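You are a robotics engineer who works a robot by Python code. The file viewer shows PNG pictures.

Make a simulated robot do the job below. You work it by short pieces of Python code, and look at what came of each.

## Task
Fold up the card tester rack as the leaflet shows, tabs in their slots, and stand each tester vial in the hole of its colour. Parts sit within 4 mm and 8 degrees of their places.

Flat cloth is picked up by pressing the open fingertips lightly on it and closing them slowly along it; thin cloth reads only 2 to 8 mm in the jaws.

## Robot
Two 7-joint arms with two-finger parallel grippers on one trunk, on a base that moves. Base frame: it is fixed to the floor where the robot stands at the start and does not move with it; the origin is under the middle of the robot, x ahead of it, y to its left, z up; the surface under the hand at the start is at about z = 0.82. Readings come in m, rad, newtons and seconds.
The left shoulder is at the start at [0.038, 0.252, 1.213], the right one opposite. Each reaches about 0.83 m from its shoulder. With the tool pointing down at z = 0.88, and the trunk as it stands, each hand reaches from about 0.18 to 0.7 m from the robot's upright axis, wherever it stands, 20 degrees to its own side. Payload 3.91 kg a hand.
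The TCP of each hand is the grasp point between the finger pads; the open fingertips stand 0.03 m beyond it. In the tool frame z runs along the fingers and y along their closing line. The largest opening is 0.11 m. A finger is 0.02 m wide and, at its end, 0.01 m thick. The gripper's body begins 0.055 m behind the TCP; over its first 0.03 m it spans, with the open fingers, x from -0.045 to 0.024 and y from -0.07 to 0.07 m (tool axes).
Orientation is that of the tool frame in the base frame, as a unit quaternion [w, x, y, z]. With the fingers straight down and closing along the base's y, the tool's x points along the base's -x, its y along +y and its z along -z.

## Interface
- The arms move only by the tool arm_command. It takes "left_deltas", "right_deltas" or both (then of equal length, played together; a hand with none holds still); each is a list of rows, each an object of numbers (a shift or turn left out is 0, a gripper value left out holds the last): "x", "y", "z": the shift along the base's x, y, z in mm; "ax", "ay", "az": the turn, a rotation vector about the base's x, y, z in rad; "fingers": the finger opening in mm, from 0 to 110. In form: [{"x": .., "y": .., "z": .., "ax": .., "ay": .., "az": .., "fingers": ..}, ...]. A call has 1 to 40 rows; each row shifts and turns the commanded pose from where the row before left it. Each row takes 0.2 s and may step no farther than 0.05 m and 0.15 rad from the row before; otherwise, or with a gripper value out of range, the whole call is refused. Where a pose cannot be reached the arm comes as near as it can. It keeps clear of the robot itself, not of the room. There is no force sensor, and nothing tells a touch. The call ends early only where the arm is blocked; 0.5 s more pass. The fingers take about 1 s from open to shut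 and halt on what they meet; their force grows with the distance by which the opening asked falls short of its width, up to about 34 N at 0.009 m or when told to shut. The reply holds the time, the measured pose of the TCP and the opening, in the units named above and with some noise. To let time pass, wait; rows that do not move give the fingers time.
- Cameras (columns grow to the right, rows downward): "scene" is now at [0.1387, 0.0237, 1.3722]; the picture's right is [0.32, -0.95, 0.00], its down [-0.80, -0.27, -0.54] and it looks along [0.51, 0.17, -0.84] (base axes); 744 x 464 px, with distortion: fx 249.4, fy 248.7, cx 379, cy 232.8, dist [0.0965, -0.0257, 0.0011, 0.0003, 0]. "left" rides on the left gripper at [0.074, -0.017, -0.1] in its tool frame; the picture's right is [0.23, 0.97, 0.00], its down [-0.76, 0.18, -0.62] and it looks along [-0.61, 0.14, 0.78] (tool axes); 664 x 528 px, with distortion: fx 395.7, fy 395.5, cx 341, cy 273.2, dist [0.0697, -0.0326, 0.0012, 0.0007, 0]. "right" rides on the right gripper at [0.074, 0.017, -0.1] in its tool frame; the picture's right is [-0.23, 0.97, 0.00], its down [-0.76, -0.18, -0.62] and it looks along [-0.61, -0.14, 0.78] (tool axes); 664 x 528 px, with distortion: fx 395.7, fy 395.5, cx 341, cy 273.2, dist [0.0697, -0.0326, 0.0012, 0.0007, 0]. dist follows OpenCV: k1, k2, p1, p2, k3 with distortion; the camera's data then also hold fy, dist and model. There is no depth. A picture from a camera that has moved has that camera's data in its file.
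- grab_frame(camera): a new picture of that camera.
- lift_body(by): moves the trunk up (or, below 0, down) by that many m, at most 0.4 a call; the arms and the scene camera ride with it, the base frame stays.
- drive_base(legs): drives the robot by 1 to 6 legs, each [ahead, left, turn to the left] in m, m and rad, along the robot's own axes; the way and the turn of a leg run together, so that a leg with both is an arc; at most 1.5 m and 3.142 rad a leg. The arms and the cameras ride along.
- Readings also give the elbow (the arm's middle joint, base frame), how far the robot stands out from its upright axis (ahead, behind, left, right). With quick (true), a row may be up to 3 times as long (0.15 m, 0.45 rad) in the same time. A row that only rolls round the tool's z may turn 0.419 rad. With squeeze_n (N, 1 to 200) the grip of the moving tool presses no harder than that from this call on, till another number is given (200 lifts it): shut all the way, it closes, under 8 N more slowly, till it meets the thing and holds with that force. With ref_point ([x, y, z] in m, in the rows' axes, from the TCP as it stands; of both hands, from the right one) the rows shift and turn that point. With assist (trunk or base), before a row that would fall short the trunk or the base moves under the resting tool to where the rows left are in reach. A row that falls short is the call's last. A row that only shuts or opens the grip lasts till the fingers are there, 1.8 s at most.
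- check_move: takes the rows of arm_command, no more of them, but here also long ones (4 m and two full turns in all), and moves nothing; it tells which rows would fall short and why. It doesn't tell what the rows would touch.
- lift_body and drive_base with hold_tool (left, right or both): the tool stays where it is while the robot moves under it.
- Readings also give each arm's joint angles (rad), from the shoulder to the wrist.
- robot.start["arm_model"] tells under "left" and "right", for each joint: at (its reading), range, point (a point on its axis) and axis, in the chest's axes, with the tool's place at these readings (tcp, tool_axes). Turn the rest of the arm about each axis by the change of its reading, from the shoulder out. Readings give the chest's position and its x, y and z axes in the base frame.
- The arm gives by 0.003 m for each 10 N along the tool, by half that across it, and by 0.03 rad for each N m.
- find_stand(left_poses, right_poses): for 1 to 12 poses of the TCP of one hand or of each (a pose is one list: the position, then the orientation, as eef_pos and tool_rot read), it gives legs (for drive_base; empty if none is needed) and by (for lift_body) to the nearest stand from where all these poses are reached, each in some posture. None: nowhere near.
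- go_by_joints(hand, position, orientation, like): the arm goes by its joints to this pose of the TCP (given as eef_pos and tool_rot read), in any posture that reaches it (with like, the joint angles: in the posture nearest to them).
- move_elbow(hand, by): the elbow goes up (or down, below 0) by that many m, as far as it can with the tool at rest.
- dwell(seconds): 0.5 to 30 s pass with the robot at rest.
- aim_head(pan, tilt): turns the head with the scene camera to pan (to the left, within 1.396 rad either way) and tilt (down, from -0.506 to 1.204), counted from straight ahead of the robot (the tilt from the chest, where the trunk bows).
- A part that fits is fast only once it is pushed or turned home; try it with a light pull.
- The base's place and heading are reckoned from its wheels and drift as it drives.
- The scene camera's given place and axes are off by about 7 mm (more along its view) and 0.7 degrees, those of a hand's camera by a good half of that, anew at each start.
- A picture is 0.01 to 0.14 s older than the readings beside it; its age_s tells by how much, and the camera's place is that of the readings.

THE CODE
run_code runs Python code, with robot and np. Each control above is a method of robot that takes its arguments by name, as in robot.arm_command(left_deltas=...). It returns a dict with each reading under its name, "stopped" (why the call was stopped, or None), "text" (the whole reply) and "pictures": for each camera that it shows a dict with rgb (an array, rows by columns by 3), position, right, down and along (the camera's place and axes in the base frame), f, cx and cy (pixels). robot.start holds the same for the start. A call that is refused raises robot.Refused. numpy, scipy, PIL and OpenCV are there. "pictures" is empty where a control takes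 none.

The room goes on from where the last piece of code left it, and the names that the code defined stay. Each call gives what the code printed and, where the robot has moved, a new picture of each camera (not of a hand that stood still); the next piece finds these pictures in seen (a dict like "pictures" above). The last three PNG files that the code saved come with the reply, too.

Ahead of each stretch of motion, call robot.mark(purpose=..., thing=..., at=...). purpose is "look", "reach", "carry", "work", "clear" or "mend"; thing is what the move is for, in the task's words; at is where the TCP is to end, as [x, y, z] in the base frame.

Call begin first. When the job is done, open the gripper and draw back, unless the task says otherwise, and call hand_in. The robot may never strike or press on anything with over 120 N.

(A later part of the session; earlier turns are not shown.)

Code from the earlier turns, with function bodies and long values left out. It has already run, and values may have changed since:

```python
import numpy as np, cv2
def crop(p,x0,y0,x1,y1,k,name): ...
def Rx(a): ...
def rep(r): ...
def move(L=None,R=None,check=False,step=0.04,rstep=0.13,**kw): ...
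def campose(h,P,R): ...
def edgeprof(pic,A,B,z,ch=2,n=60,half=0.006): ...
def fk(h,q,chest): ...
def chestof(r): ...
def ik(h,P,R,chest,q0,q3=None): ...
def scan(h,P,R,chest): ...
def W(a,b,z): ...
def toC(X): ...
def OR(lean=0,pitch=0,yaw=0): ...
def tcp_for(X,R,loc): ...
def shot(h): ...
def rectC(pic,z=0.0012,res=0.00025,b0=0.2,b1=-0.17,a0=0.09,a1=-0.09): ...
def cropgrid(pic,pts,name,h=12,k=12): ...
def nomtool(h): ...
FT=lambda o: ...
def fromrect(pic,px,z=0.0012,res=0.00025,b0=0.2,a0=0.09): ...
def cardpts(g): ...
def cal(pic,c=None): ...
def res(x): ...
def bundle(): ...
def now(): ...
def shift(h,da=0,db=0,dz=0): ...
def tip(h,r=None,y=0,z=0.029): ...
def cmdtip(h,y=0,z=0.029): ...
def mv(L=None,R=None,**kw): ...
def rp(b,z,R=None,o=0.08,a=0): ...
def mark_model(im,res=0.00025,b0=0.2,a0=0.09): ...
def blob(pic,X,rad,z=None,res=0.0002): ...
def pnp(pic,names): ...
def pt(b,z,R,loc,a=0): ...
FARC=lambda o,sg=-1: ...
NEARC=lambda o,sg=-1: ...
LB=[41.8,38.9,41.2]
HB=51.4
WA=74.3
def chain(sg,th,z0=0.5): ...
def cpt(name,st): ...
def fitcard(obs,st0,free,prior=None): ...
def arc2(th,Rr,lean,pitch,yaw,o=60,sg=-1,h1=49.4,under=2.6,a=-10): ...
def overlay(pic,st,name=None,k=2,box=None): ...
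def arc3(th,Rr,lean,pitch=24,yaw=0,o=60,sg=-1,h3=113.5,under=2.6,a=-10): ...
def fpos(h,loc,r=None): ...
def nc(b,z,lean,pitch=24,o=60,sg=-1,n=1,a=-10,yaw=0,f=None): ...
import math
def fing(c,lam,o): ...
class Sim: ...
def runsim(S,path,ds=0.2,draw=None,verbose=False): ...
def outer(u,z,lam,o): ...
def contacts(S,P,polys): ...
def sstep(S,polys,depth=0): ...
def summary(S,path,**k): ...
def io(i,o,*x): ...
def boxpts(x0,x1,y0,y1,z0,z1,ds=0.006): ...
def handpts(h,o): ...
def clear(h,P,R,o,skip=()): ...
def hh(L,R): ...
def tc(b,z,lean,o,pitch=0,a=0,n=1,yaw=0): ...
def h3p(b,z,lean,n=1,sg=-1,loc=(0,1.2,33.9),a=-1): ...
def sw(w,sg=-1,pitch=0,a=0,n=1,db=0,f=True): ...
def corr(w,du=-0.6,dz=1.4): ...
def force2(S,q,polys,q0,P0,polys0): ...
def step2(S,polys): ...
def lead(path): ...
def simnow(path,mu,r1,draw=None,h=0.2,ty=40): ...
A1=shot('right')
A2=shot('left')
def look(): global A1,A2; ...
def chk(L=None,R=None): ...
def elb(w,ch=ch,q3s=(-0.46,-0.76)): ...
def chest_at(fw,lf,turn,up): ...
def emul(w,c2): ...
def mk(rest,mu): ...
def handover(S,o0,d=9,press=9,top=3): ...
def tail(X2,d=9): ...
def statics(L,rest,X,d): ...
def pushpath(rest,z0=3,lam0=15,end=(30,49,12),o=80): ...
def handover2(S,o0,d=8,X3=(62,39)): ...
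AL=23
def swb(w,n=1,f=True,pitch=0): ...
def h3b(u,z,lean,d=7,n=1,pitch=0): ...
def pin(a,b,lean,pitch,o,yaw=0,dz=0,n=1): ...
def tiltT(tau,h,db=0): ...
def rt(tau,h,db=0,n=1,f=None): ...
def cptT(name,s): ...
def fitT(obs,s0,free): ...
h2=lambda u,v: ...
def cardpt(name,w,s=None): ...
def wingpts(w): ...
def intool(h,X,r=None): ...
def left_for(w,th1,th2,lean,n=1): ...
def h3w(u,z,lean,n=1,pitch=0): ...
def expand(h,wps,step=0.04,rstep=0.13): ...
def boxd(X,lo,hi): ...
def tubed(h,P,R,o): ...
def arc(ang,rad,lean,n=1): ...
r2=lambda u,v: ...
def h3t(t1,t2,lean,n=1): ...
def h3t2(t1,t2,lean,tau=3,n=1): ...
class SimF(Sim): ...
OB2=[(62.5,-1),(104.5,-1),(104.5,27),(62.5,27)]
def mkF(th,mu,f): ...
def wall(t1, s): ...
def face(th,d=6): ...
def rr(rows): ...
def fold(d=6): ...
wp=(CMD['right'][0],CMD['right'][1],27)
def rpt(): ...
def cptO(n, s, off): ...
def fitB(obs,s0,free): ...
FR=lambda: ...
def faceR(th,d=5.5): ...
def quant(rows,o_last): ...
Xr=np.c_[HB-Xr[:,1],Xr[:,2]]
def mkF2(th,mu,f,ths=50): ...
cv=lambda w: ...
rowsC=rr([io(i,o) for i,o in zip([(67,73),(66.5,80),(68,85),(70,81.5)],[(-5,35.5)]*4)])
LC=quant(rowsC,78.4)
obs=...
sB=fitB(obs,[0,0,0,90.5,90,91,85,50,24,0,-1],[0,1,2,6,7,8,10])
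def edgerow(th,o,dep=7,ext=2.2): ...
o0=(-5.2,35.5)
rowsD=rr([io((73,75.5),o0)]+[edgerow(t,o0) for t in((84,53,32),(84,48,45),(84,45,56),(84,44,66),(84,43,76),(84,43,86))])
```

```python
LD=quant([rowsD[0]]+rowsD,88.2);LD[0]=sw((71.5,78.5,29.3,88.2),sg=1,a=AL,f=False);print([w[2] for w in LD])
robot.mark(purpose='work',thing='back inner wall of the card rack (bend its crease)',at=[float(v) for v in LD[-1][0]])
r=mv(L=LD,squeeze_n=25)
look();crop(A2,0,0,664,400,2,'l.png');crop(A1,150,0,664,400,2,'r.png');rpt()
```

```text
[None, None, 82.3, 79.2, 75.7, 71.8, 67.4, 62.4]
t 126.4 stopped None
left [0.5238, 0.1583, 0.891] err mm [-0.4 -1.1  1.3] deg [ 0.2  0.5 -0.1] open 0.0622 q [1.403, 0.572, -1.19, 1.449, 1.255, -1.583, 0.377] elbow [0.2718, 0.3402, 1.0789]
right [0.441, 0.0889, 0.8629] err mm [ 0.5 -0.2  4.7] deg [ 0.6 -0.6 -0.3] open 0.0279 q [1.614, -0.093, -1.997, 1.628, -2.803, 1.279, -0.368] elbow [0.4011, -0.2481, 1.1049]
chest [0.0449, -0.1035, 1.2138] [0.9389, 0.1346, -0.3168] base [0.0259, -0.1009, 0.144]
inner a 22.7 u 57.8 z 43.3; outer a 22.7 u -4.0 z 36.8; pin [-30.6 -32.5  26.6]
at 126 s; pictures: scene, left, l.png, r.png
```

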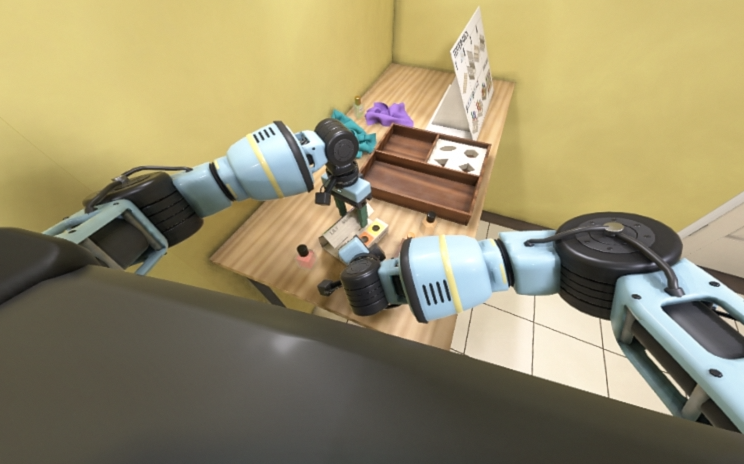

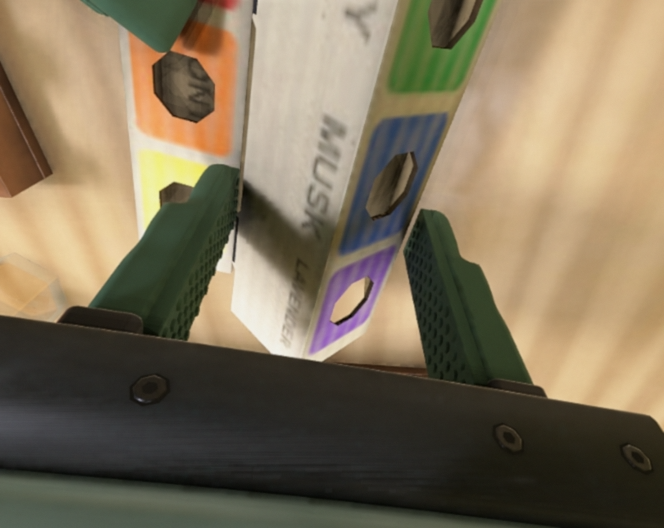

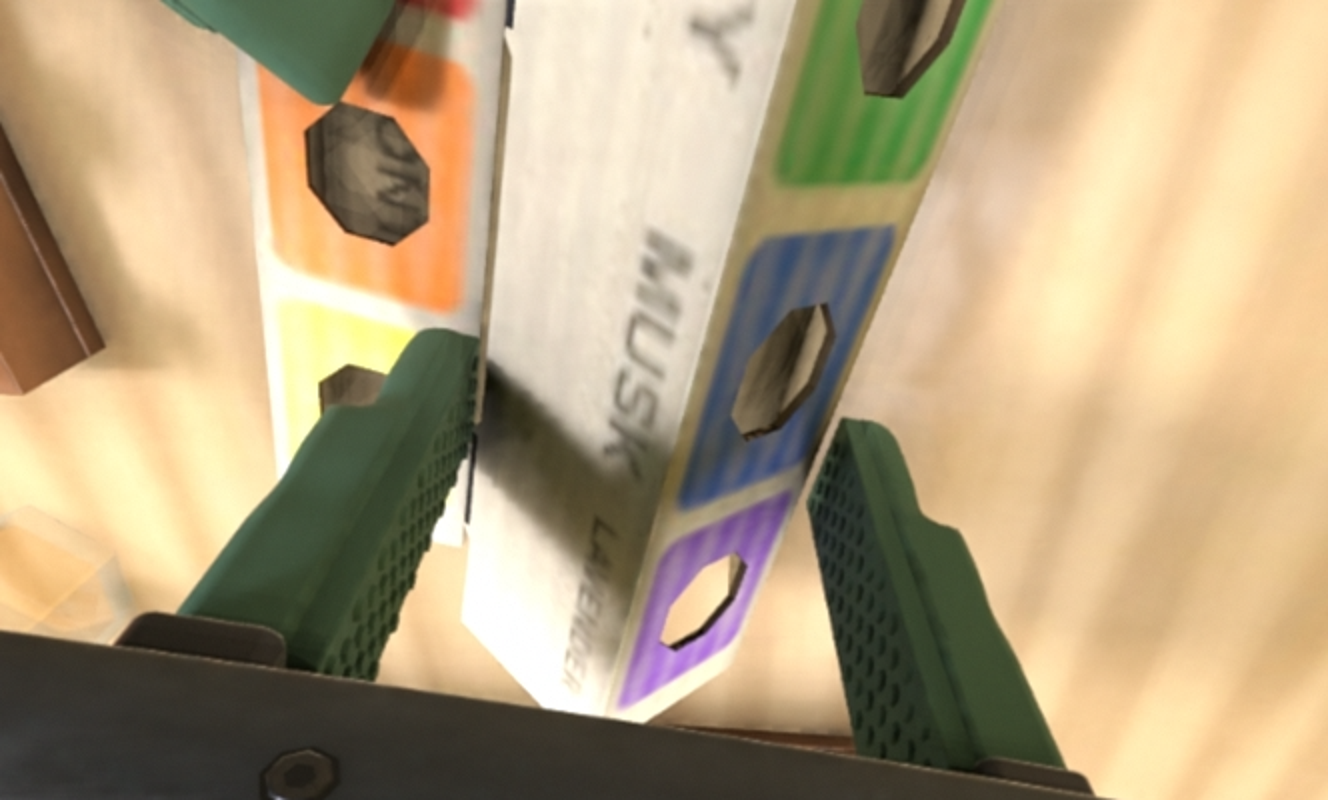

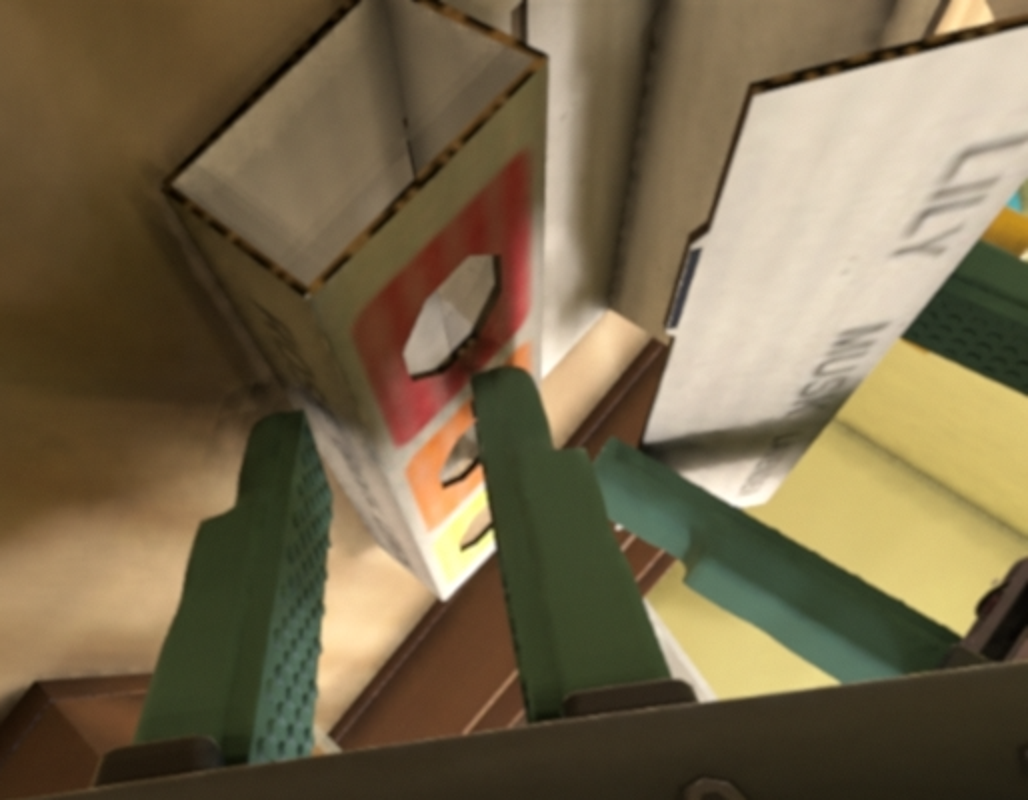

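```python
obs=[(A2,(1,3,WA),h2(463,620),1.7),(A2,(1,1,WA),h2(729,665),1.7),(A2,(1,1,0,19.4),h2(783,371),1.7),(A2,(1,1,45.5,19.4),h2(704,602),1.7),(A2,(1,3,-26),h2(511,45),1.7),
(A1,(1,0,WA),r2(609,305)),(A1,(1,3,-WA),r2(753,94),1.7),(A1,(1,3,-53),r2(710,231),1.7),(A1,(1,2,WA),r2(767,503),1.7)]+FR()
sB=fitB(obs,[0,0,0,90.5,90,91,85,40,85,0,-1],[0,1,2,6,7,8,10])
print('edge in tool',intool('left',cptO((1,3,AL),sB,0.85)).round(1),'tab',intool('left',cptO((1,3,AL,2.2),sB,0.85)).round(1),'hinge2',intool('left',cptO((1,0,AL,41.8),sB,1.7)).round(1))
```

```text
state [-1.  -0.  -0.  90.5 90.  91.  89.  38.  93.   0.  -0.3] res [-1.8 -2.2  0.7 -0.3  0.2 -0.6  0.3 -0.3 -4.2  5.6  2.4 -0.6 -0.5 -1.5  0.1 -2.5  3.6  1.1 -3.3 -2.2  1.7  1.6  0.4  0.3 -0.4 -0.2]
  chain [(0.0, -0.3), (-0.7, 41.5), (22.7, 72.6), (54.2, 46.2)]
edge in tool [  0.7 -28.4  25.2] tab [  0.7 -30.   26.8] hinge2 [ 0.7 29.  24.5]
at 126 s; pictures: none, as the robot has not moved
```

```python
def h2out(t1): 
    t=math.radians(t1);return np.array([-41.8*math.cos(t)-1.2,41.8*math.sin(t)])
def padrow(X,t1,lam):
    """inner pad end at X, outer pad plane through hinge 2 at t1"""
    l=math.radians(lam);o=(np.array(X)-h2out(t1))@np.array([math.cos(l),math.sin(l)]);return (X[0],X[1],lam,o)
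def drawpath(r2_,r3,d=6,t1=70):
    rows=[io(face((86,r2_,r3),d)+[0,4],(-4.5,35)),io(face((86,r2_+4,r3),d),(-4.5,35)),io(face((82,r2_+16,r3+1),d),(-7,34)),io(face((77,r2_+30,r3+2),d),(-10,32)),
     padrow(face((72,82,r3+5),d),72,13),padrow(face((t1,92,r3+8),d),t1,8),padrow(face((t1,101,r3+10),d),t1,4),padrow(face((t1,109,r3+10),d),t1,1),padrow(face((t1+2,110,r3+12),d),t1+2,0)]
    return rr(rows+[(41.5,d+1.5,0,50),(40.6,d+1,0,45),(40.2,d+1,0,41.5)])
print(drawpath(40,55))
for f in((70,60,60),(70,60,90),(70,60,40),(40,60,60)):
    for mu in(0.4,0.7,1.3):
        S=mkF2((86,40,55),mu,f,55);print(f,mu,summary(S,drawpath(40,55),draw='sim.png' if (f,mu)==((70,60,60),0.7) else None))
```

```text
[(55.2, 77.6, 35.5, 73.3), (57.2, 69.4, 29.1, 70.7), (57.5, 59.9, 21.9, 69.5), (55.8, 48.5, 14.1, 67.8), (51.8, 38.0, 13.0, 63.8), (48.3, 27.1, 8.0, 61.5), (44.6, 16.7, 4.0, 58.4), (40.9, 8.8, 1.0, 55.9), (39.5, 5.9, 0.0, 53.6), (41.5, 7.5, 0.0, 50.0), (40.6, 7.0, 0.0, 45.0), (40.2, 7.0, 0.0, 41.5)]
(70, 60, 60) 0.4 84/44/58 82/52/61 77/66/62 72/79/64 70/89/67 70/98/68 70/106/68 72/107/70 79/103/71 84/99/78 88/94/84 tip 40,-0
(70, 60, 60) 0.7 84/43/59 81/53/61 77/67/62 72/78/65 70/88/68 70/97/69 70/105/69 72/106/71 78/100/75 83/98/79 88/94/85 tip 40,-0
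(70, 60, 60) 1.3 84/43/59 81/53/61 76/67/62 72/78/65 70/88/68 70/97/69 70/105/70 72/106/71 78/99/77 83/94/84 88/89/90 tip 40,3
(70, 60, 90) 0.4 84/44/57 83/53/59 78/68/59 72/81/60 70/93/61 70/103/61 70/110/61 72/112/62 78/106/67 83/100/75 88/95/82 tip 41,-1
(70, 60, 90) 0.7 84/44/58 81/54/59 76/69/60 72/80/62 69/91/63 70/100/65 70/107/66 71/109/67 78/105/68 83/99/76 87/94/83 tip 41,-1
(70, 60, 90) 1.3 84/44/58 80/55/59 75/69/60 71/79/63 69/90/66 69/98/68 69/106/68 71/107/70 77/100/75 83/94/83 87/90/89 tip 40,3
(70, 60, 40) 0.4 84/43/59 84/47/67 84/52/77 84/58/86 84/68/89 84/79/89 84/85/92 72/83/91 78/75/97 83/69/104 88/69/106 tip 39,16
(70, 60, 40) 0.7 84/43/59 84/47/67 84/52/77 84/58/86 84/68/89 84/80/89 85/89/88 85/91/88 85/89/87 85/89/89 89/86/93 tip 39,4
(70, 60, 40) 1.3 84/43/59 84/47/67 84/52/77 84/58/86 84/68/89 84/80/89 85/89/88 85/92/87 85/90/86 85/91/87 89/88/91 tip 40,3
(40, 60, 60) 0.4 84/43/58 84/50/61 80/65/62 74/79/62 72/91/63 71/101/63 72/108/64 72/111/64 79/104/69 84/98/77 88/93/84 tip 41,-1
(40, 60, 60) 0.7 84/43/59 82/52/62 77/66/62 72/78/65 70/88/67 70/97/69 71/104/70 72/106/71 79/100/75 84/98/79 88/93/85 tip 40,-0
(40, 60, 60) 1.3 84/43/59 82/52/62 77/66/62 72/78/65 70/88/68 70/97/69 71/104/70 72/106/71 79/98/77 84/93/85 88/89/90 tip 40,3
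at 126 s; pictures: sim.png
```

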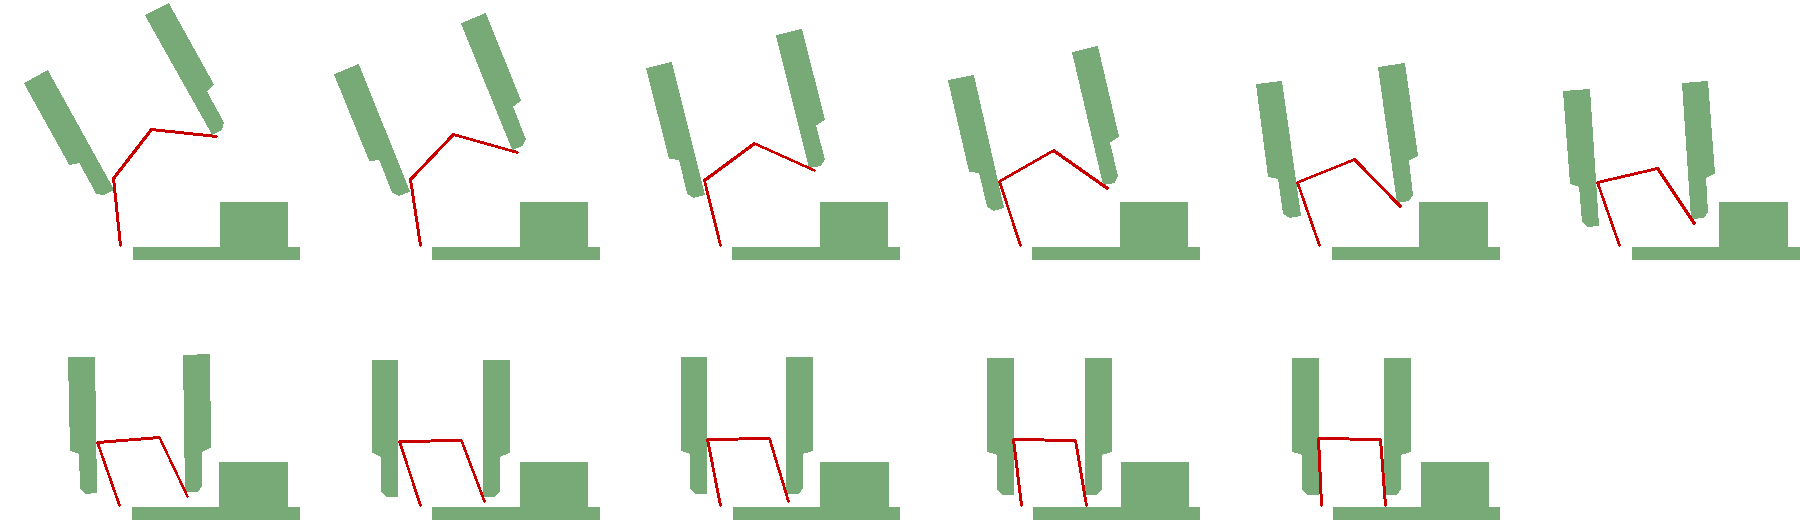

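```python
o0=(-5,35.5)
rowsE=rr([io(i,o0) for i in[(61.5,47.5),(66.5,55),(70.5,64.5),(71,74),(67,80.5)]]);LE=quant(rowsE,62.4);print(rowsE,[w[2] for w in LE])
robot.mark(purpose='reach',thing='back inner wall of the card rack (fingertip onto its face)',at=[float(v) for v in LE[-1][0]])
r=mv(L=LE)
look();crop(A2,0,0,664,400,2,'l.png');crop(A1,150,0,664,400,2,'r.png');rpt()
```

```text
[(61.5, 47.5, 10.2, 67.6), (66.5, 55.0, 15.3, 74.1), (70.5, 64.5, 21.0, 80.9), (71.0, 74.0, 26.9, 85.2), (67.0, 80.5, 32.0, 84.9)] [67.6, 74.1, 80.9, 85.2, None]
t 127.7 stopped None
left [0.5243, 0.1651, 0.9046] err mm [-1.8 -1.3 -0. ] deg [ 0.4  0.  -0.3] open 0.0854 q [1.326, 0.588, -0.995, 1.244, 1.609, -1.576, 0.103] elbow [0.2573, 0.348, 1.0642]
right [0.441, 0.089, 0.863] err mm [ 0.5 -0.1  4.8] deg [ 0.4 -0.5 -0.4] open 0.0279 q [1.614, -0.093, -1.997, 1.63, -2.803, 1.281, -0.368] elbow [0.4042, -0.2479, 1.1066]
chest [0.0449, -0.1031, 1.2138] [0.9389, 0.1345, -0.3169] base [0.0259, -0.1009, 0.144]
inner a 21.3 u 68.8 z 80.2; outer a 21.6 u -3.9 z 35.4; pin [-30.6 -32.4  26.6]
at 128 s; pictures: scene, left, l.png, r.png
```

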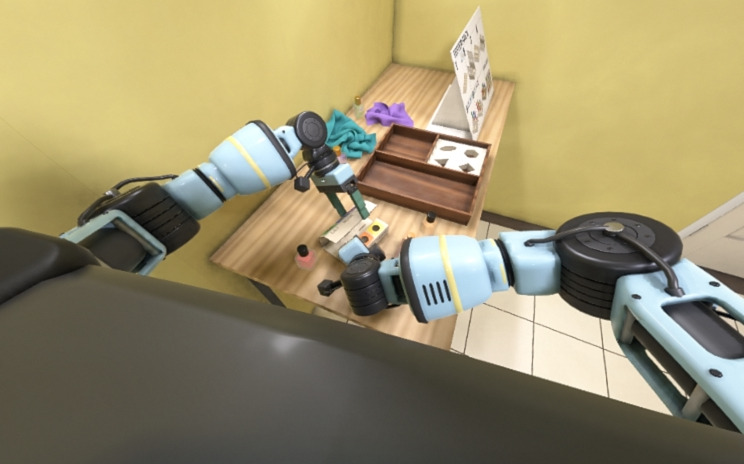

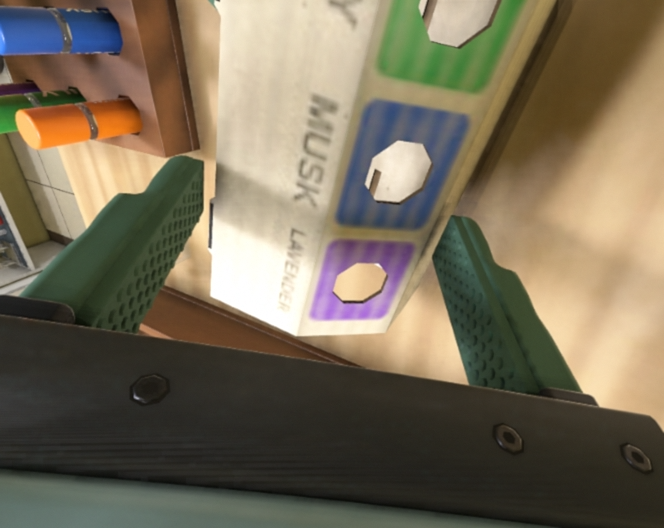

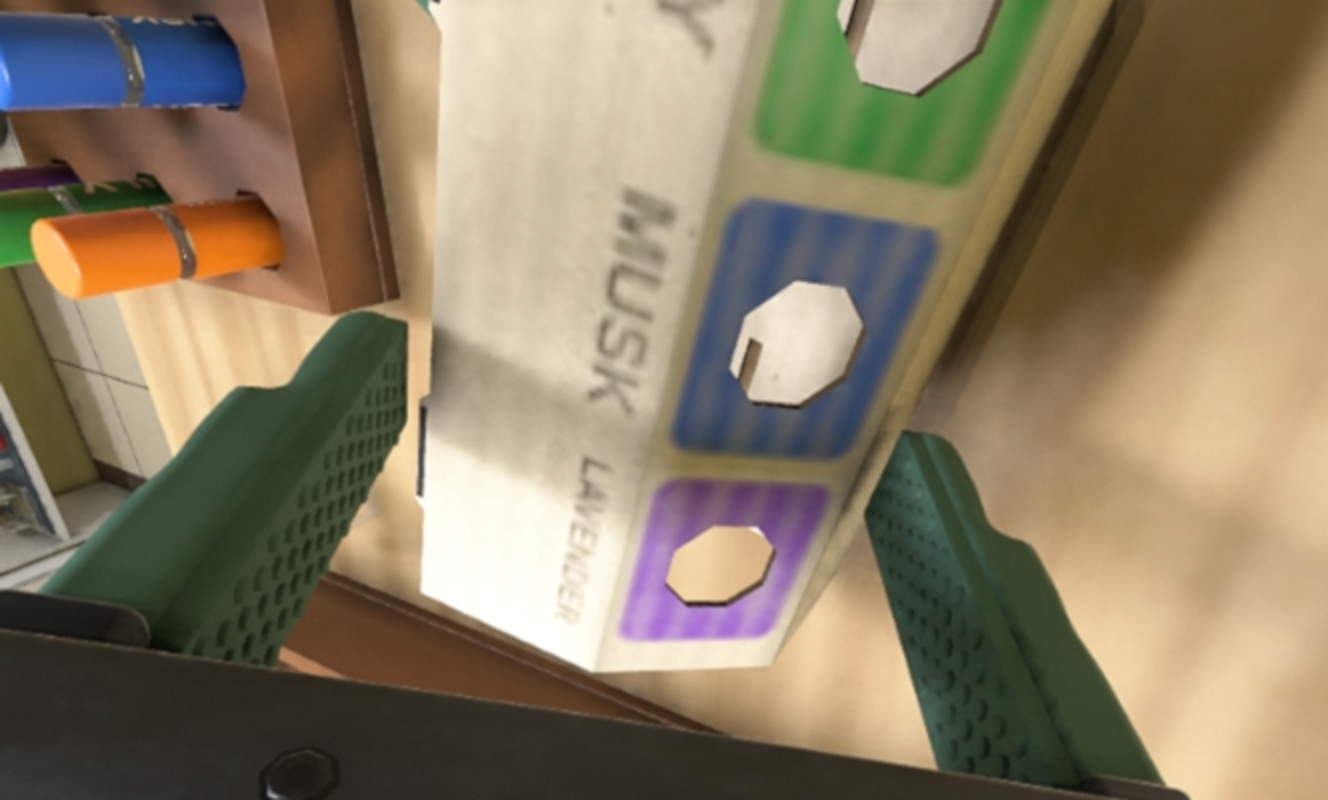

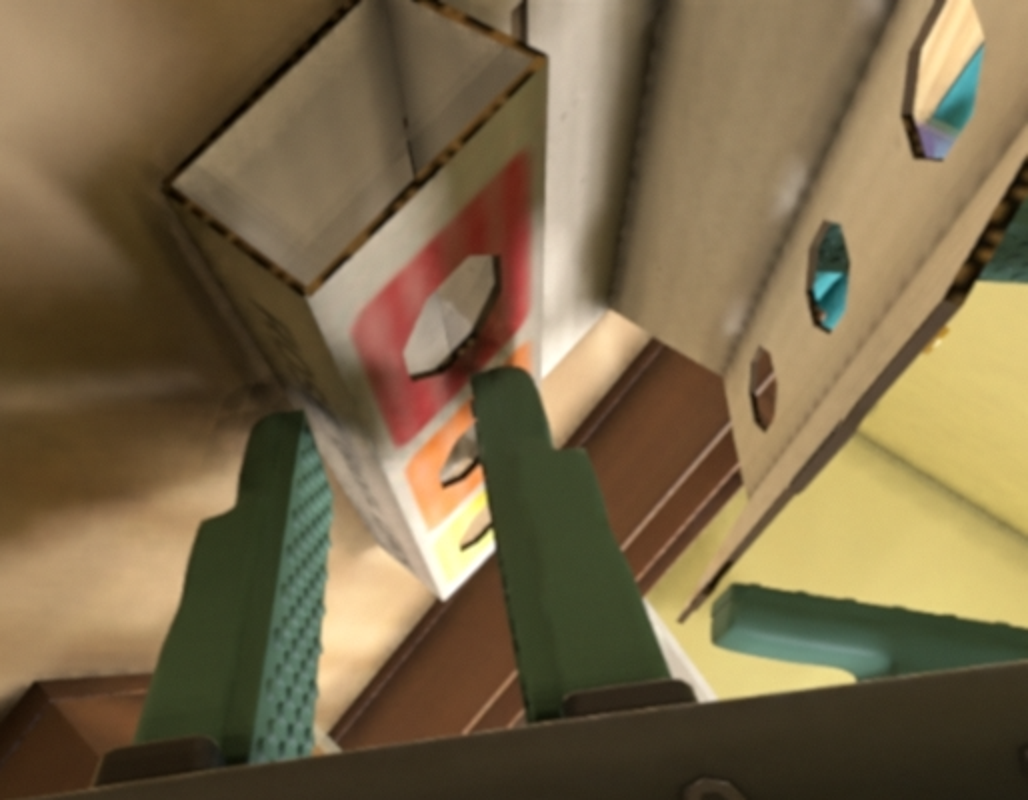

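```python
obs=[(A2,(1,3,WA),h2(421,592),1.7),(A2,(1,2,WA),h2(594,672),1.7),(A2,(1,1,WA),h2(772,665),1.7),(A2,(1,1,0,19.4),h2(797,344),1.7),(A2,(1,1,45.5,19.4),h2(720,565),1.7),
(A1,(1,0,WA),r2(609,305)),(A1,(1,1,WA),r2(724,374)),(A1,(1,2,WA),r2(748,499)),(A1,(1,3,WA),r2(679,620)),(A1,(1,3,-WA),r2(949,288)),(A1,(1,1,45.5,19.4),r2(763,388)),(A1,(1,1,0,19.4),r2(829,277))]+FR()
sB=fitB(obs,[0,0,0,90.5,90,91,85,50,34,0,-1],[0,1,2,6,7,8,10])
print('edge in tool',intool('left',cptO((1,3,AL),sB,0.85)).round(1))
```

```text
state [-0.8 -0.4 -0.5 90.5 90.  91.  86.3 48.7 34.2  0.  -0.9] res [-3.  -0.4 -2.   0.3 -1.2  3.1  0.9  4.3  0.6  3.1  0.4  0.5  3.5  0.2  1.3  0.  -1.   1.7 -1.9  3.8  2.9 -1.3  2.8 -2.9 -4.8 -4.5  0.1 -0.7 -1.  -0.8 -2.1
 -1.1]
  chain [(0.6, -0.9), (-2.1, 40.8), (25.5, 68.3), (65.9, 76.0)]
edge in tool [ -0.7 -38.4  30.3]
at 128 s; pictures: none, as the robot has not moved
```

```python
def mkG(th,mu,k,ths):
    S=SimF(LB,th,mu,fb=40,obst=OB2);S.f=[a*math.radians(b) for a,b in zip(k,ths)];S.ks=list(k);S.K=[x/math.radians(5) for x in S.f]
    S.r=[S.q[i]+min(S.f[i],S.ks[i]*S.q[i])/S.K[i] for i in range(3)];return S
def drawpath2(fc,d=8):
    X=lambda *t:fc(t,d)
    rows=[io(X(86,49,34)+[0,4],(-4.5,35)),io(X(85,52,35),(-5,35)),io(X(80,63,35),(-8,34)),io(X(75,74,36),(-11,33)),padrow(X(70,85,37),70,16),padrow(X(66,96,38),66,12),
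      padrow(X(63,105,40),63,8),padrow(X(62,112,43),62,5),padrow(X(62,119,46),62,2),padrow(X(63,123,48),63,1)]
    return rr(rows+[padrow((41.5,d-0.5),68,0),padrow((41,d),75,0),padrow((40.6,d+0.3),82,0),(40.2,d+0.5,0,41.5)])
P2=drawpath2(face);print(P2)
for k in((70,60,60),(70,60,100),(70,60,40),(35,60,60),(120,60,60)):
    for mu in(0.35,0.7,1.3):
        S=mkG((86,49,34),mu,k,(50,55,34));print(k,mu,summary(S,P2,draw='sim.png' if (k,mu)==((70,60,100),0.7) else None))
```

```text
[(57.0, 80.5, 36.5, 76.5), (57.5, 73.8, 31.8, 73.6), (57.0, 66.7, 26.7, 72.7), (55.7, 58.5, 20.9, 71.4), (53.6, 49.8, 16.0, 69.4), (51.5, 39.8, 12.0, 68.5), (48.9, 30.6, 8.0, 67.4), (46.2, 21.8, 5.0, 65.4), (42.6, 12.6, 2.0, 62.6), (40.0, 6.9, 1.0, 59.7), (41.5, 7.5, 0.0, 58.4), (41.0, 8.0, 0.0, 53.0), (40.6, 8.3, 0.0, 47.6), (40.2, 8.5, 0.0, 41.5)]
(70, 60, 60) 0.35 83/52/37 84/56/41 84/63/43 82/73/43 79/86/44 70/110/16 68/128/-1 70/131/13 70/137/6 70/135/9 72/134/10 79/139/-12 86/140/-25 tip 62,-1
(70, 60, 60) 0.7 83/52/38 81/58/44 80/60/54 77/68/59 75/76/64 74/84/67 74/92/69 75/101/69 75/107/68 76/106/67 75/106/68 81/100/77 88/93/86 tip 40,0
(70, 60, 60) 1.3 83/52/39 80/58/44 79/60/55 76/67/60 75/76/65 74/83/68 74/91/70 75/100/70 75/106/70 76/105/68 75/105/69 81/99/78 88/91/88 tip 40,2
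(70, 60, 100) 0.35 83/53/36 85/57/38 85/64/39 84/74/39 81/87/39 74/110/11 81/133/-45 113/131/-101 122/125/-113 123/123/-113 123/123/-113 122/123/-112 121/124/-112 tip 66,30
(70, 60, 100) 0.7 83/53/36 80/60/40 75/71/41 70/82/41 66/93/42 63/103/42 62/111/44 62/118/46 63/122/48 68/120/48 73/113/58 79/103/71 87/94/83 tip 41,-0
(70, 60, 100) 1.3 83/53/37 80/60/40 75/71/41 70/82/42 66/93/43 63/103/43 62/110/45 62/117/48 63/121/50 67/117/53 72/109/64 79/101/75 87/92/86 tip 40,1
(70, 60, 40) 0.35 83/52/38 83/56/44 83/56/57 84/58/70 84/64/78 83/68/86 79/66/94 61/55/34 62/55/34 67/53/34 73/48/29 80/44/25 88/42/23 tip 60,90
(70, 60, 40) 0.7 83/52/39 81/55/47 81/56/59 82/57/72 83/62/81 83/70/84 83/80/84 83/89/84 83/91/88 83/90/86 82/90/87 82/89/88 88/82/96 tip 39,7
(70, 60, 40) 1.3 83/51/40 81/55/47 81/56/60 81/57/72 83/61/81 82/70/84 83/79/84 83/90/83 84/96/82 84/96/80 84/95/81 83/95/81 89/90/89 tip 40,2
(35, 60, 60) 0.35 84/52/36 87/54/39 89/59/42 86/71/43 83/84/43 75/111/7 87/133/-54 120/125/-110 124/122/-115 125/118/-116 124/115/-113 123/116/-112 123/116/-111 tip 68,34
(35, 60, 60) 0.7 83/52/37 82/57/43 81/58/55 80/64/64 78/73/68 77/81/71 77/89/72 78/98/72 79/104/71 80/103/71 79/103/71 82/100/76 89/92/86 tip 40,0
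(35, 60, 60) 1.3 83/52/39 81/57/44 80/58/57 79/62/66 78/71/70 77/79/73 77/87/75 78/96/75 80/102/75 80/101/73 79/101/74 82/98/78 89/90/88 tip 40,1
(120, 60, 60) 0.35 83/53/37 81/58/43 78/67/44 75/75/49 73/83/54 72/91/58 71/99/60 72/107/60 71/113/60 72/112/59 74/108/64 79/103/73 87/94/84 tip 40,-0
(120, 60, 60) 0.7 83/52/38 80/58/43 77/66/48 74/73/53 72/81/58 71/89/62 71/96/64 71/105/64 71/111/64 72/110/62 74/107/67 79/102/75 87/94/85 tip 40,-0
(120, 60, 60) 1.3 83/52/39 80/58/44 76/66/49 73/73/54 72/81/59 71/88/63 71/96/65 71/104/65 71/110/65 72/109/63 74/106/68 79/100/77 87/92/88 tip 39,2
at 128 s; pictures: sim.png
```

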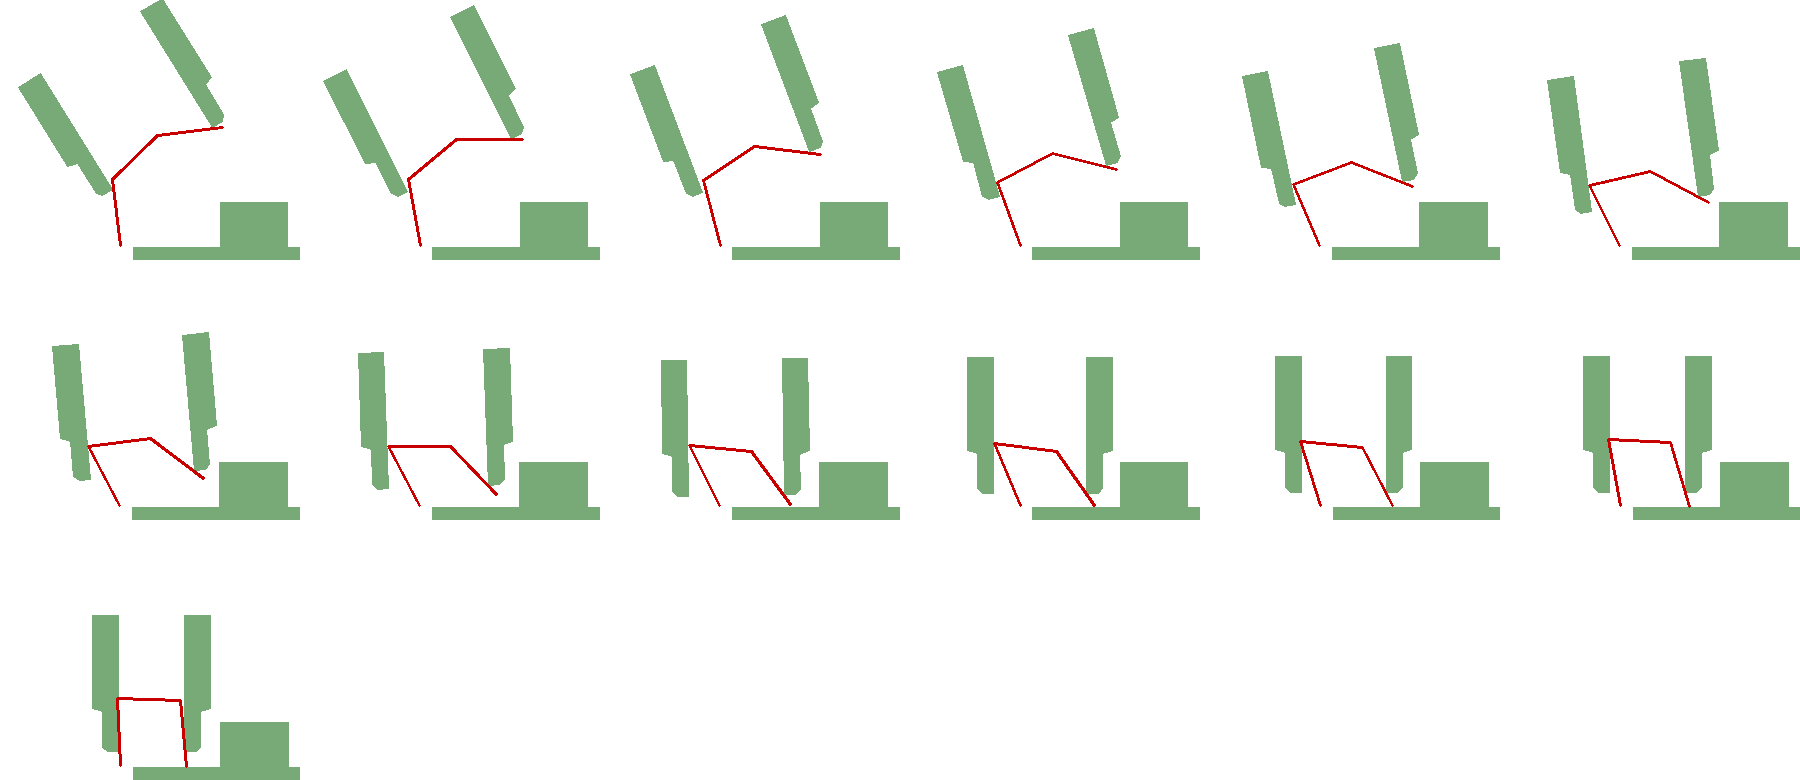

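```python
def drawpath3(fc,d=7):
    X=lambda *t:fc(t,d)
    rows=[io(X(75,49,34)+[-1,4],(-11,33.5)),io(X(75,52,35),(-11,33.5)),io(X(75,62,35),(-11.5,33)),io(X(74,72,36),(-12,32)),padrow(X(72,82,38),70,17),padrow(X(68,93,40),66,13),
      padrow(X(64,103,42),63,9),padrow(X(63,111,44),62,5),padrow(X(63,118,46),62,2),padrow(X(63,123,48),63,1)]
    return rr(rows+[padrow((41.5,d),68,0),padrow((41,d+0.5),75,0),padrow((40.6,d+1),82,0),(40.2,d+1,0,41.5)])
P3=drawpath3(face);print(P3)
for k in((70,60,60),(70,60,100),(70,60,40),(35,60,60)):
    for mu in(0.35,0.55,1.0):
        S=mkG((75,49,34),mu,k,(50,55,34));print(k,mu,summary(S,P3))
```

```text
[(41.3, 90.4, 47.4, 77.2), (44.8, 83.0, 41.5, 74.6), (51.4, 72.7, 32.2, 74.3), (54.9, 61.7, 24.0, 73.3), (55.7, 50.7, 17.0, 71.4), (53.4, 40.1, 13.0, 70.2), (50.0, 30.6, 9.0, 68.3), (47.3, 21.0, 5.0, 66.5), (44.0, 12.2, 2.0, 63.9), (40.6, 6.1, 1.0, 60.2), (41.5, 7.0, 0.0, 58.4), (41.0, 7.5, 0.0, 53.0), (40.6, 8.0, 0.0, 47.6), (40.2, 8.0, 0.0, 41.5)]
(70, 60, 60) 0.35 73/52/37 76/57/42 76/66/44 75/73/49 74/79/57 74/86/64 74/94/65 75/102/65 74/109/65 75/108/65 75/107/67 81/101/74 88/93/85 tip 40,-0
(70, 60, 60) 0.55 73/52/37 75/57/42 75/65/46 75/72/51 74/78/59 74/85/65 74/93/67 74/101/67 75/108/67 75/107/66 75/106/68 81/100/76 88/93/85 tip 40,-0
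(70, 60, 60) 1.0 73/52/38 75/57/43 75/65/47 75/72/52 74/78/60 74/84/66 74/93/67 74/101/67 75/107/67 75/107/67 75/105/69 80/99/78 88/91/88 tip 40,2
(70, 60, 100) 0.35 74/53/36 77/58/39 76/68/40 75/78/40 74/89/41 72/99/41 72/109/41 72/117/41 67/125/38 68/123/40 73/115/51 80/105/66 88/95/80 tip 42,-1
(70, 60, 100) 0.55 73/53/36 75/59/40 74/69/40 73/79/41 69/91/42 64/102/42 63/111/43 63/119/43 63/124/44 67/120/47 73/113/58 80/103/71 88/94/83 tip 41,-0
(70, 60, 100) 1.0 73/53/37 75/59/40 74/69/41 72/80/41 68/92/42 63/103/42 62/111/43 62/118/45 63/122/49 67/116/54 73/111/60 79/103/72 87/94/84 tip 40,-0
(70, 60, 40) 0.35 73/52/38 76/56/44 78/58/55 78/63/63 77/64/77 77/71/82 62/55/34 62/55/34 62/55/34 67/53/34 73/48/29 80/44/25 88/42/24 tip 61,90
(70, 60, 40) 0.55 73/52/38 76/56/45 78/58/55 79/64/61 78/71/68 77/78/73 77/81/82 62/79/78 62/81/85 67/76/88 73/67/97 80/56/107 88/46/117 tip 39,31
(70, 60, 40) 1.0 73/52/39 75/56/45 78/58/55 79/64/62 78/71/69 77/78/74 77/87/74 78/96/73 78/103/73 77/102/73 77/102/73 81/97/80 88/89/90 tip 39,2
(35, 60, 60) 0.35 75/52/36 79/55/40 81/63/43 79/74/45 77/81/52 76/89/58 76/97/59 77/106/59 75/109/64 75/108/64 75/107/66 81/101/74 89/93/85 tip 40,-0
(35, 60, 60) 0.55 74/52/37 77/56/42 78/62/48 78/70/53 76/77/60 76/84/65 76/93/67 77/101/67 76/107/66 77/106/66 76/106/67 81/100/76 89/93/86 tip 40,-0
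(35, 60, 60) 1.0 73/52/38 76/57/43 78/60/52 77/68/57 76/75/63 75/82/69 76/90/70 77/98/70 77/105/70 77/104/70 76/104/70 81/98/78 89/90/88 tip 40,1
at 128 s; pictures: none, as the robot has not moved
```

```python
rowsF=rr([io(i,o) for i,o in zip([(63,86),(56,91.5),(49,93),(42.5,91.5)],[(-7,35.3),(-9,35),(-11,34.3),(-12,33.5)])]);LFw=quant(rowsF,85.2);print(rowsF,[w[2] for w in LFw],clear('left',LFw[-1][0],LFw[-1][1],80))
robot.mark(purpose='reach',thing='back inner wall of the card rack (fingertip onto its face)',at=[float(v) for v in LFw[-1][0]])
r=mv(L=LFw)
look();crop(A2,0,0,664,400,2,'l.png');crop(A1,150,0,664,400,2,'r.png');rpt()
```

```text
[(63.0, 86.0, 35.9, 86.4), (56.0, 91.5, 41.0, 86.1), (49.0, 93.0, 44.4, 83.9), (42.5, 91.5, 46.8, 79.6)] [None, None, None, 79.6] body-tray 34
t 129.7 stopped None
left [0.5313, 0.188, 0.9044] err mm [-0.6  1.  -0. ] deg [ 0.4  0.4 -0.4] open 0.0792 q [1.312, 0.539, -0.904, 0.967, 1.785, -1.67, -0.119] elbow [0.2639, 0.336, 1.0599]
right [0.441, 0.089, 0.863] err mm [ 0.5 -0.1  4.8] deg [ 0.6 -0.5 -0.4] open 0.0279 q [1.614, -0.093, -1.997, 1.63, -2.803, 1.279, -0.368] elbow [0.4019, -0.2505, 1.1058]
chest [0.0449, -0.1032, 1.2138] [0.9389, 0.1345, -0.3168] base [0.0259, -0.1009, 0.144]
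inner a 21.9 u 41.5 z 91.1; outer a 21.8 u -12.9 z 33.6; pin [-30.6 -32.4  26.6]
at 130 s; pictures: scene, left, l.png, r.png
```

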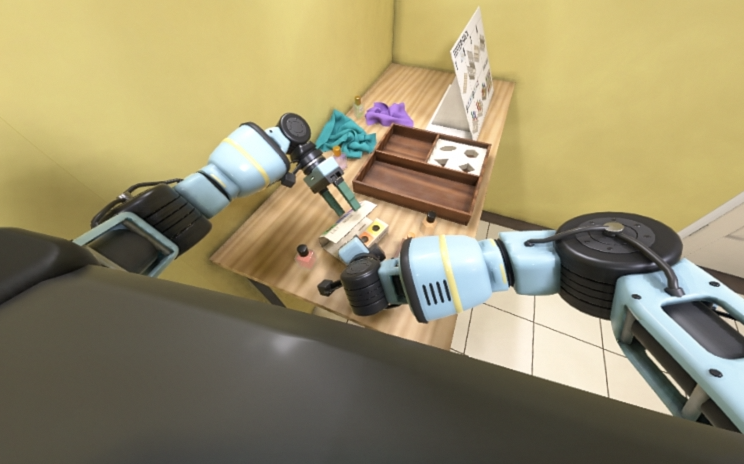

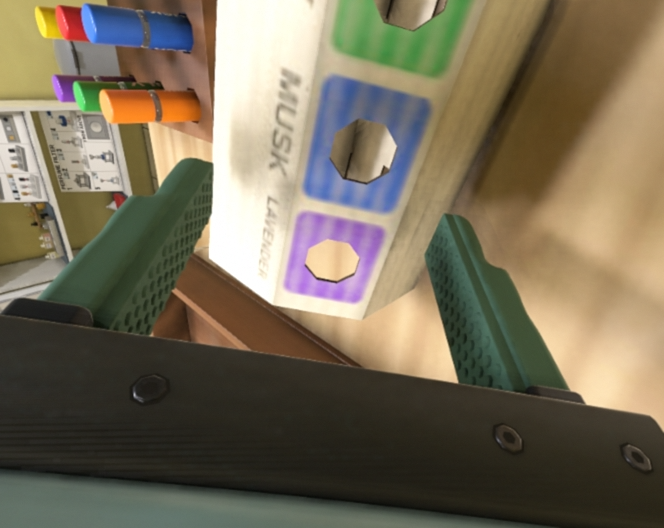

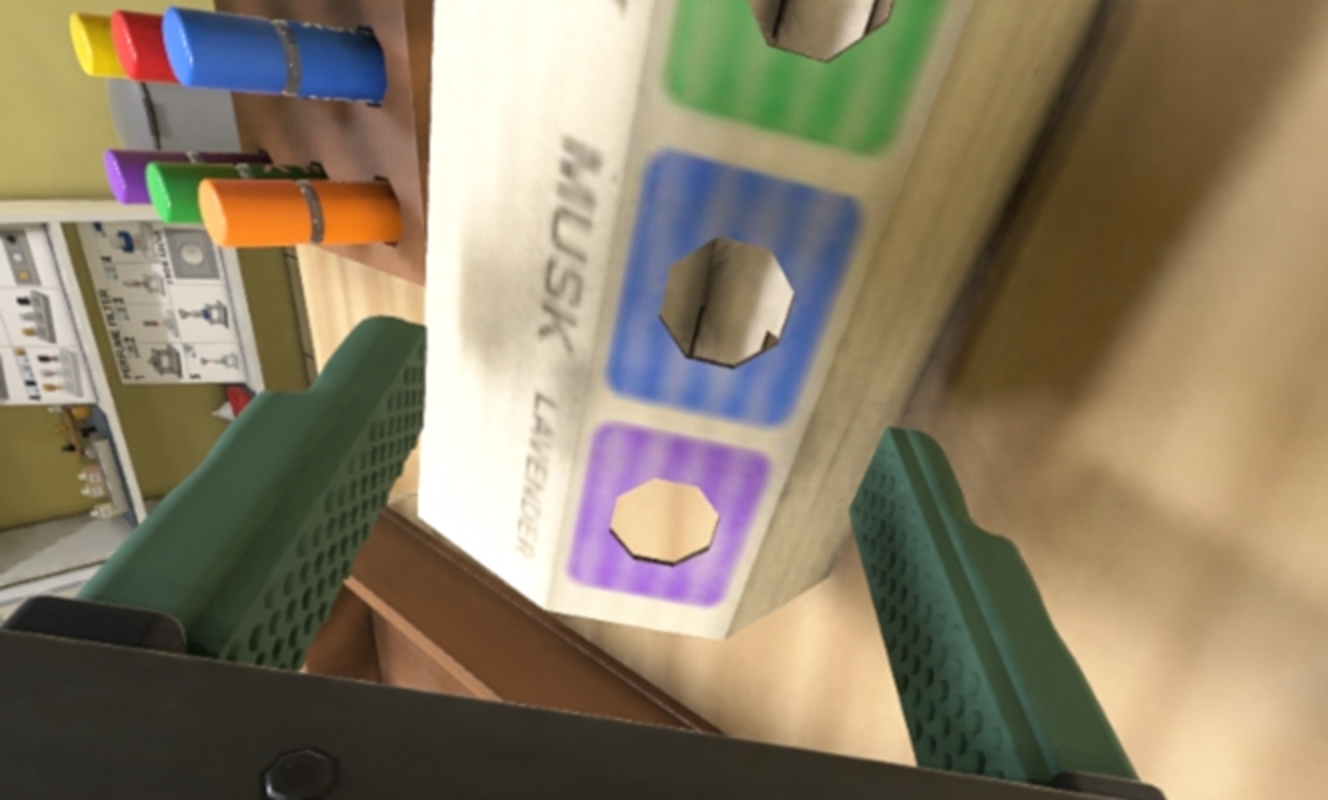

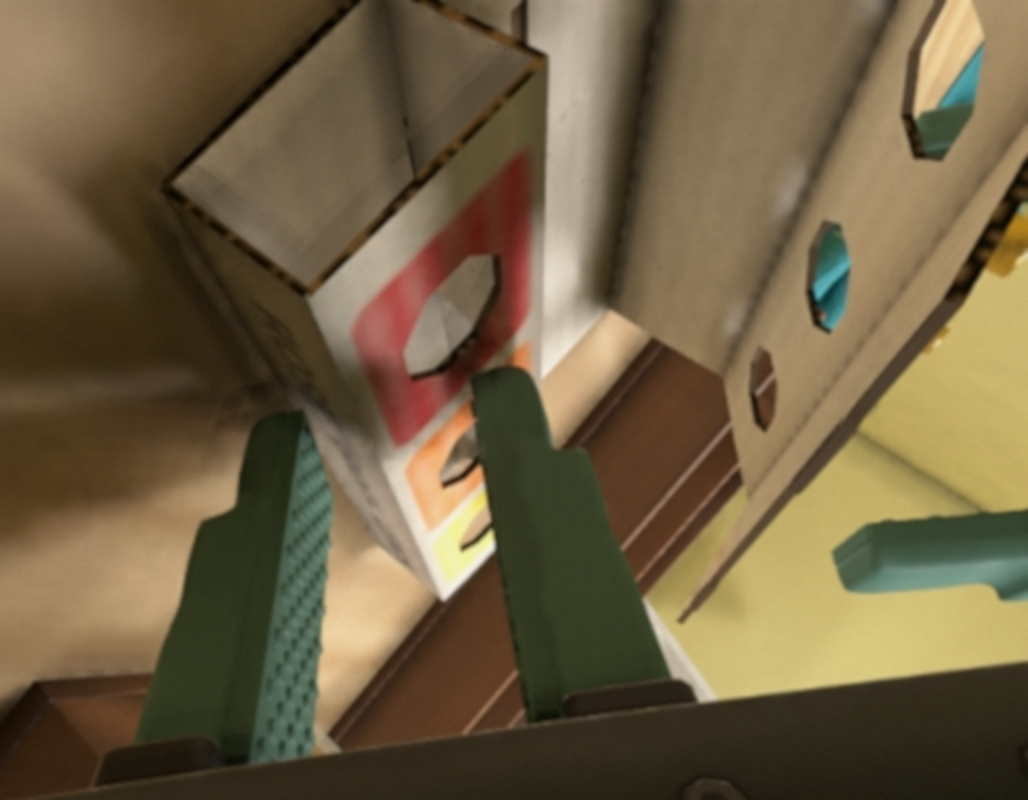

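```python
d=7
ths=[(86.3,49,34),(86.3,53,36),(86.3,57,39),(86.3,61,42),(86.3,64,46),(86.3,66.5,51),(86.3,68,57),(86.3,68,64),(86.3,67.5,71),(86.3,67.5,78),(86.3,68.5,84),(86.3,71.5,88),(86.3,76,90),(86.3,82,90)]
lams=np.linspace(33,4,len(ths))
for t,l in zip(ths,lams):
    tp=faceR(t,-2.2)+[0.6,0];X=faceR(t,d)+[0.6,1]
    n=np.array([np.cos(np.radians(l)),np.sin(np.radians(l))]);Xo=X+10*n
    print(t,'X',X.round(1),'tab',tp.round(1),'rf %.1f'%np.linalg.norm(Xr-tp,axis=1).min(),'tube %.1f'%boxd(tp[None],(62.5,-2),(104.5,26)),'finger-tube %.1f'%min(boxd(X[None],(62.5,-2),(104.5,26)),boxd(Xo[None],(62.5,-2),(104.5,26))),hh(sw((X[0],X[1],l,79.6),sg=1,a=AL)[:3],wp))
```

```text
(86.3, 49, 34) X [58.8 77.1] tab [67.9 77.8] rf 28.1 tube 51.8 finger-tube 51.2 54
(86.3, 53, 36) X [61.3 71.6] tab [70.5 71.3] rf 22.1 tube 45.3 finger-tube 45.6 49
(86.3, 57, 39) X [63.3 65.3] tab [72.5 63.9] rf 15.9 tube 37.9 finger-tube 39.3 44
(86.3, 61, 42) X [64.7 58.9] tab [73.7 56.4] rf 10.7 tube 30.4 finger-tube 32.9 39
(86.3, 64, 46) X [65. 53.] tab [73.8 49.4] rf 10.4 tube 23.4 finger-tube 27.0 35
(86.3, 66.5, 51) X [64.5 47.2] tab [72.9 42.5] rf 8.2 tube 16.5 finger-tube 21.2 32
(86.3, 68, 57) X [63.1 42.3] tab [70.9 36.5] rf 5.9 tube 10.5 finger-tube 16.3 30
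(86.3, 68, 64) X [60.8 38.7] tab [68.1 32. ] rf 7.3 tube 6.0 finger-tube 12.8 30
(86.3, 67.5, 71) X [58.3 36. ] tab [64.8 28.5] rf 11.3 tube 2.5 finger-tube 10.9 31
(86.3, 67.5, 78) X [55.3 33.1] tab [61.  24.8] rf 16.3 tube 1.5 finger-tube 9.3 32
(86.3, 68.5, 84) X [52.3 29.9] tab [57. 21.] rf 21.6 tube 5.5 finger-tube 5.8 34
(86.3, 71.5, 88) X [49.5 25.9] tab [53.3 16.5] rf 27.3 tube 9.2 finger-tube 3.4 36
(86.3, 76, 90) X [47.  21.5] tab [49.8 11.7] rf 33.0 tube 12.7 finger-tube 5.6 37
(86.3, 82, 90) X [44.6 16.5] tab [46.5  6.4] rf 38.9 tube 16.0 finger-tube 7.9 36
at 130 s; pictures: none, as the robot has not moved
```

```python
def drow(t,l,d=7,n=1,o=79.6,f=False):
    X=faceR(t,d)+[0.6,1];return sw((X[0],X[1],l,o),sg=1,a=AL,n=n,f=f)
ths=[(86.3,53,36),(86.3,57,39),(86.3,61,42),(86.3,63.5,46),(86.3,65,51),(86.3,66,57),(86.3,65.5,64)]
LG=[sw((52,87,40,79.6),sg=1,a=AL,f=False),sw((57,81.5,35,79.6),sg=1,a=AL,f=False),drow((86.3,49,34),32)]+[drow(t,l,n=n) for t,l,n in zip(ths,np.linspace(29.5,17,7),(1,1,2,2,2,2,2))]
robot.mark(purpose='work',thing='back inner wall of the card rack (fold it down to its slots)',at=[float(v) for v in drow((86.3,89,88),0)[0]])
r=mv(L=LG)
look();crop(A2,0,0,664,400,2,'l.png');crop(A1,150,0,664,400,2,'r.png');rpt()
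```

```text
t 133.1 stopped None
left [0.5259, 0.1685, 0.8802] err mm [-0.5  1.1  0.5] deg [-0.   0.4 -0.1] open 0.0792 q [1.358, 0.588, -1.119, 1.337, 1.405, -1.531, 0.225] elbow [0.2603, 0.3442, 1.0691]
right [0.4416, 0.0903, 0.8629] err mm [1.1 1.2 4.7] deg [ 0.6 -0.5 -0.4] open 0.0279 q [1.616, -0.093, -1.995, 1.63, -2.803, 1.281, -0.368] elbow [0.4019, -0.2505, 1.1058]
chest [0.045, -0.1032, 1.2136] [0.9386, 0.1345, -0.3176] base [0.0259, -0.1009, 0.144]
inner a 22.0 u 59.9 z 42.0; outer a 22.0 u -15.8 z 18.7; pin [-30.3 -31.   26.5]
at 133 s; pictures: scene, left, l.png, r.png
```

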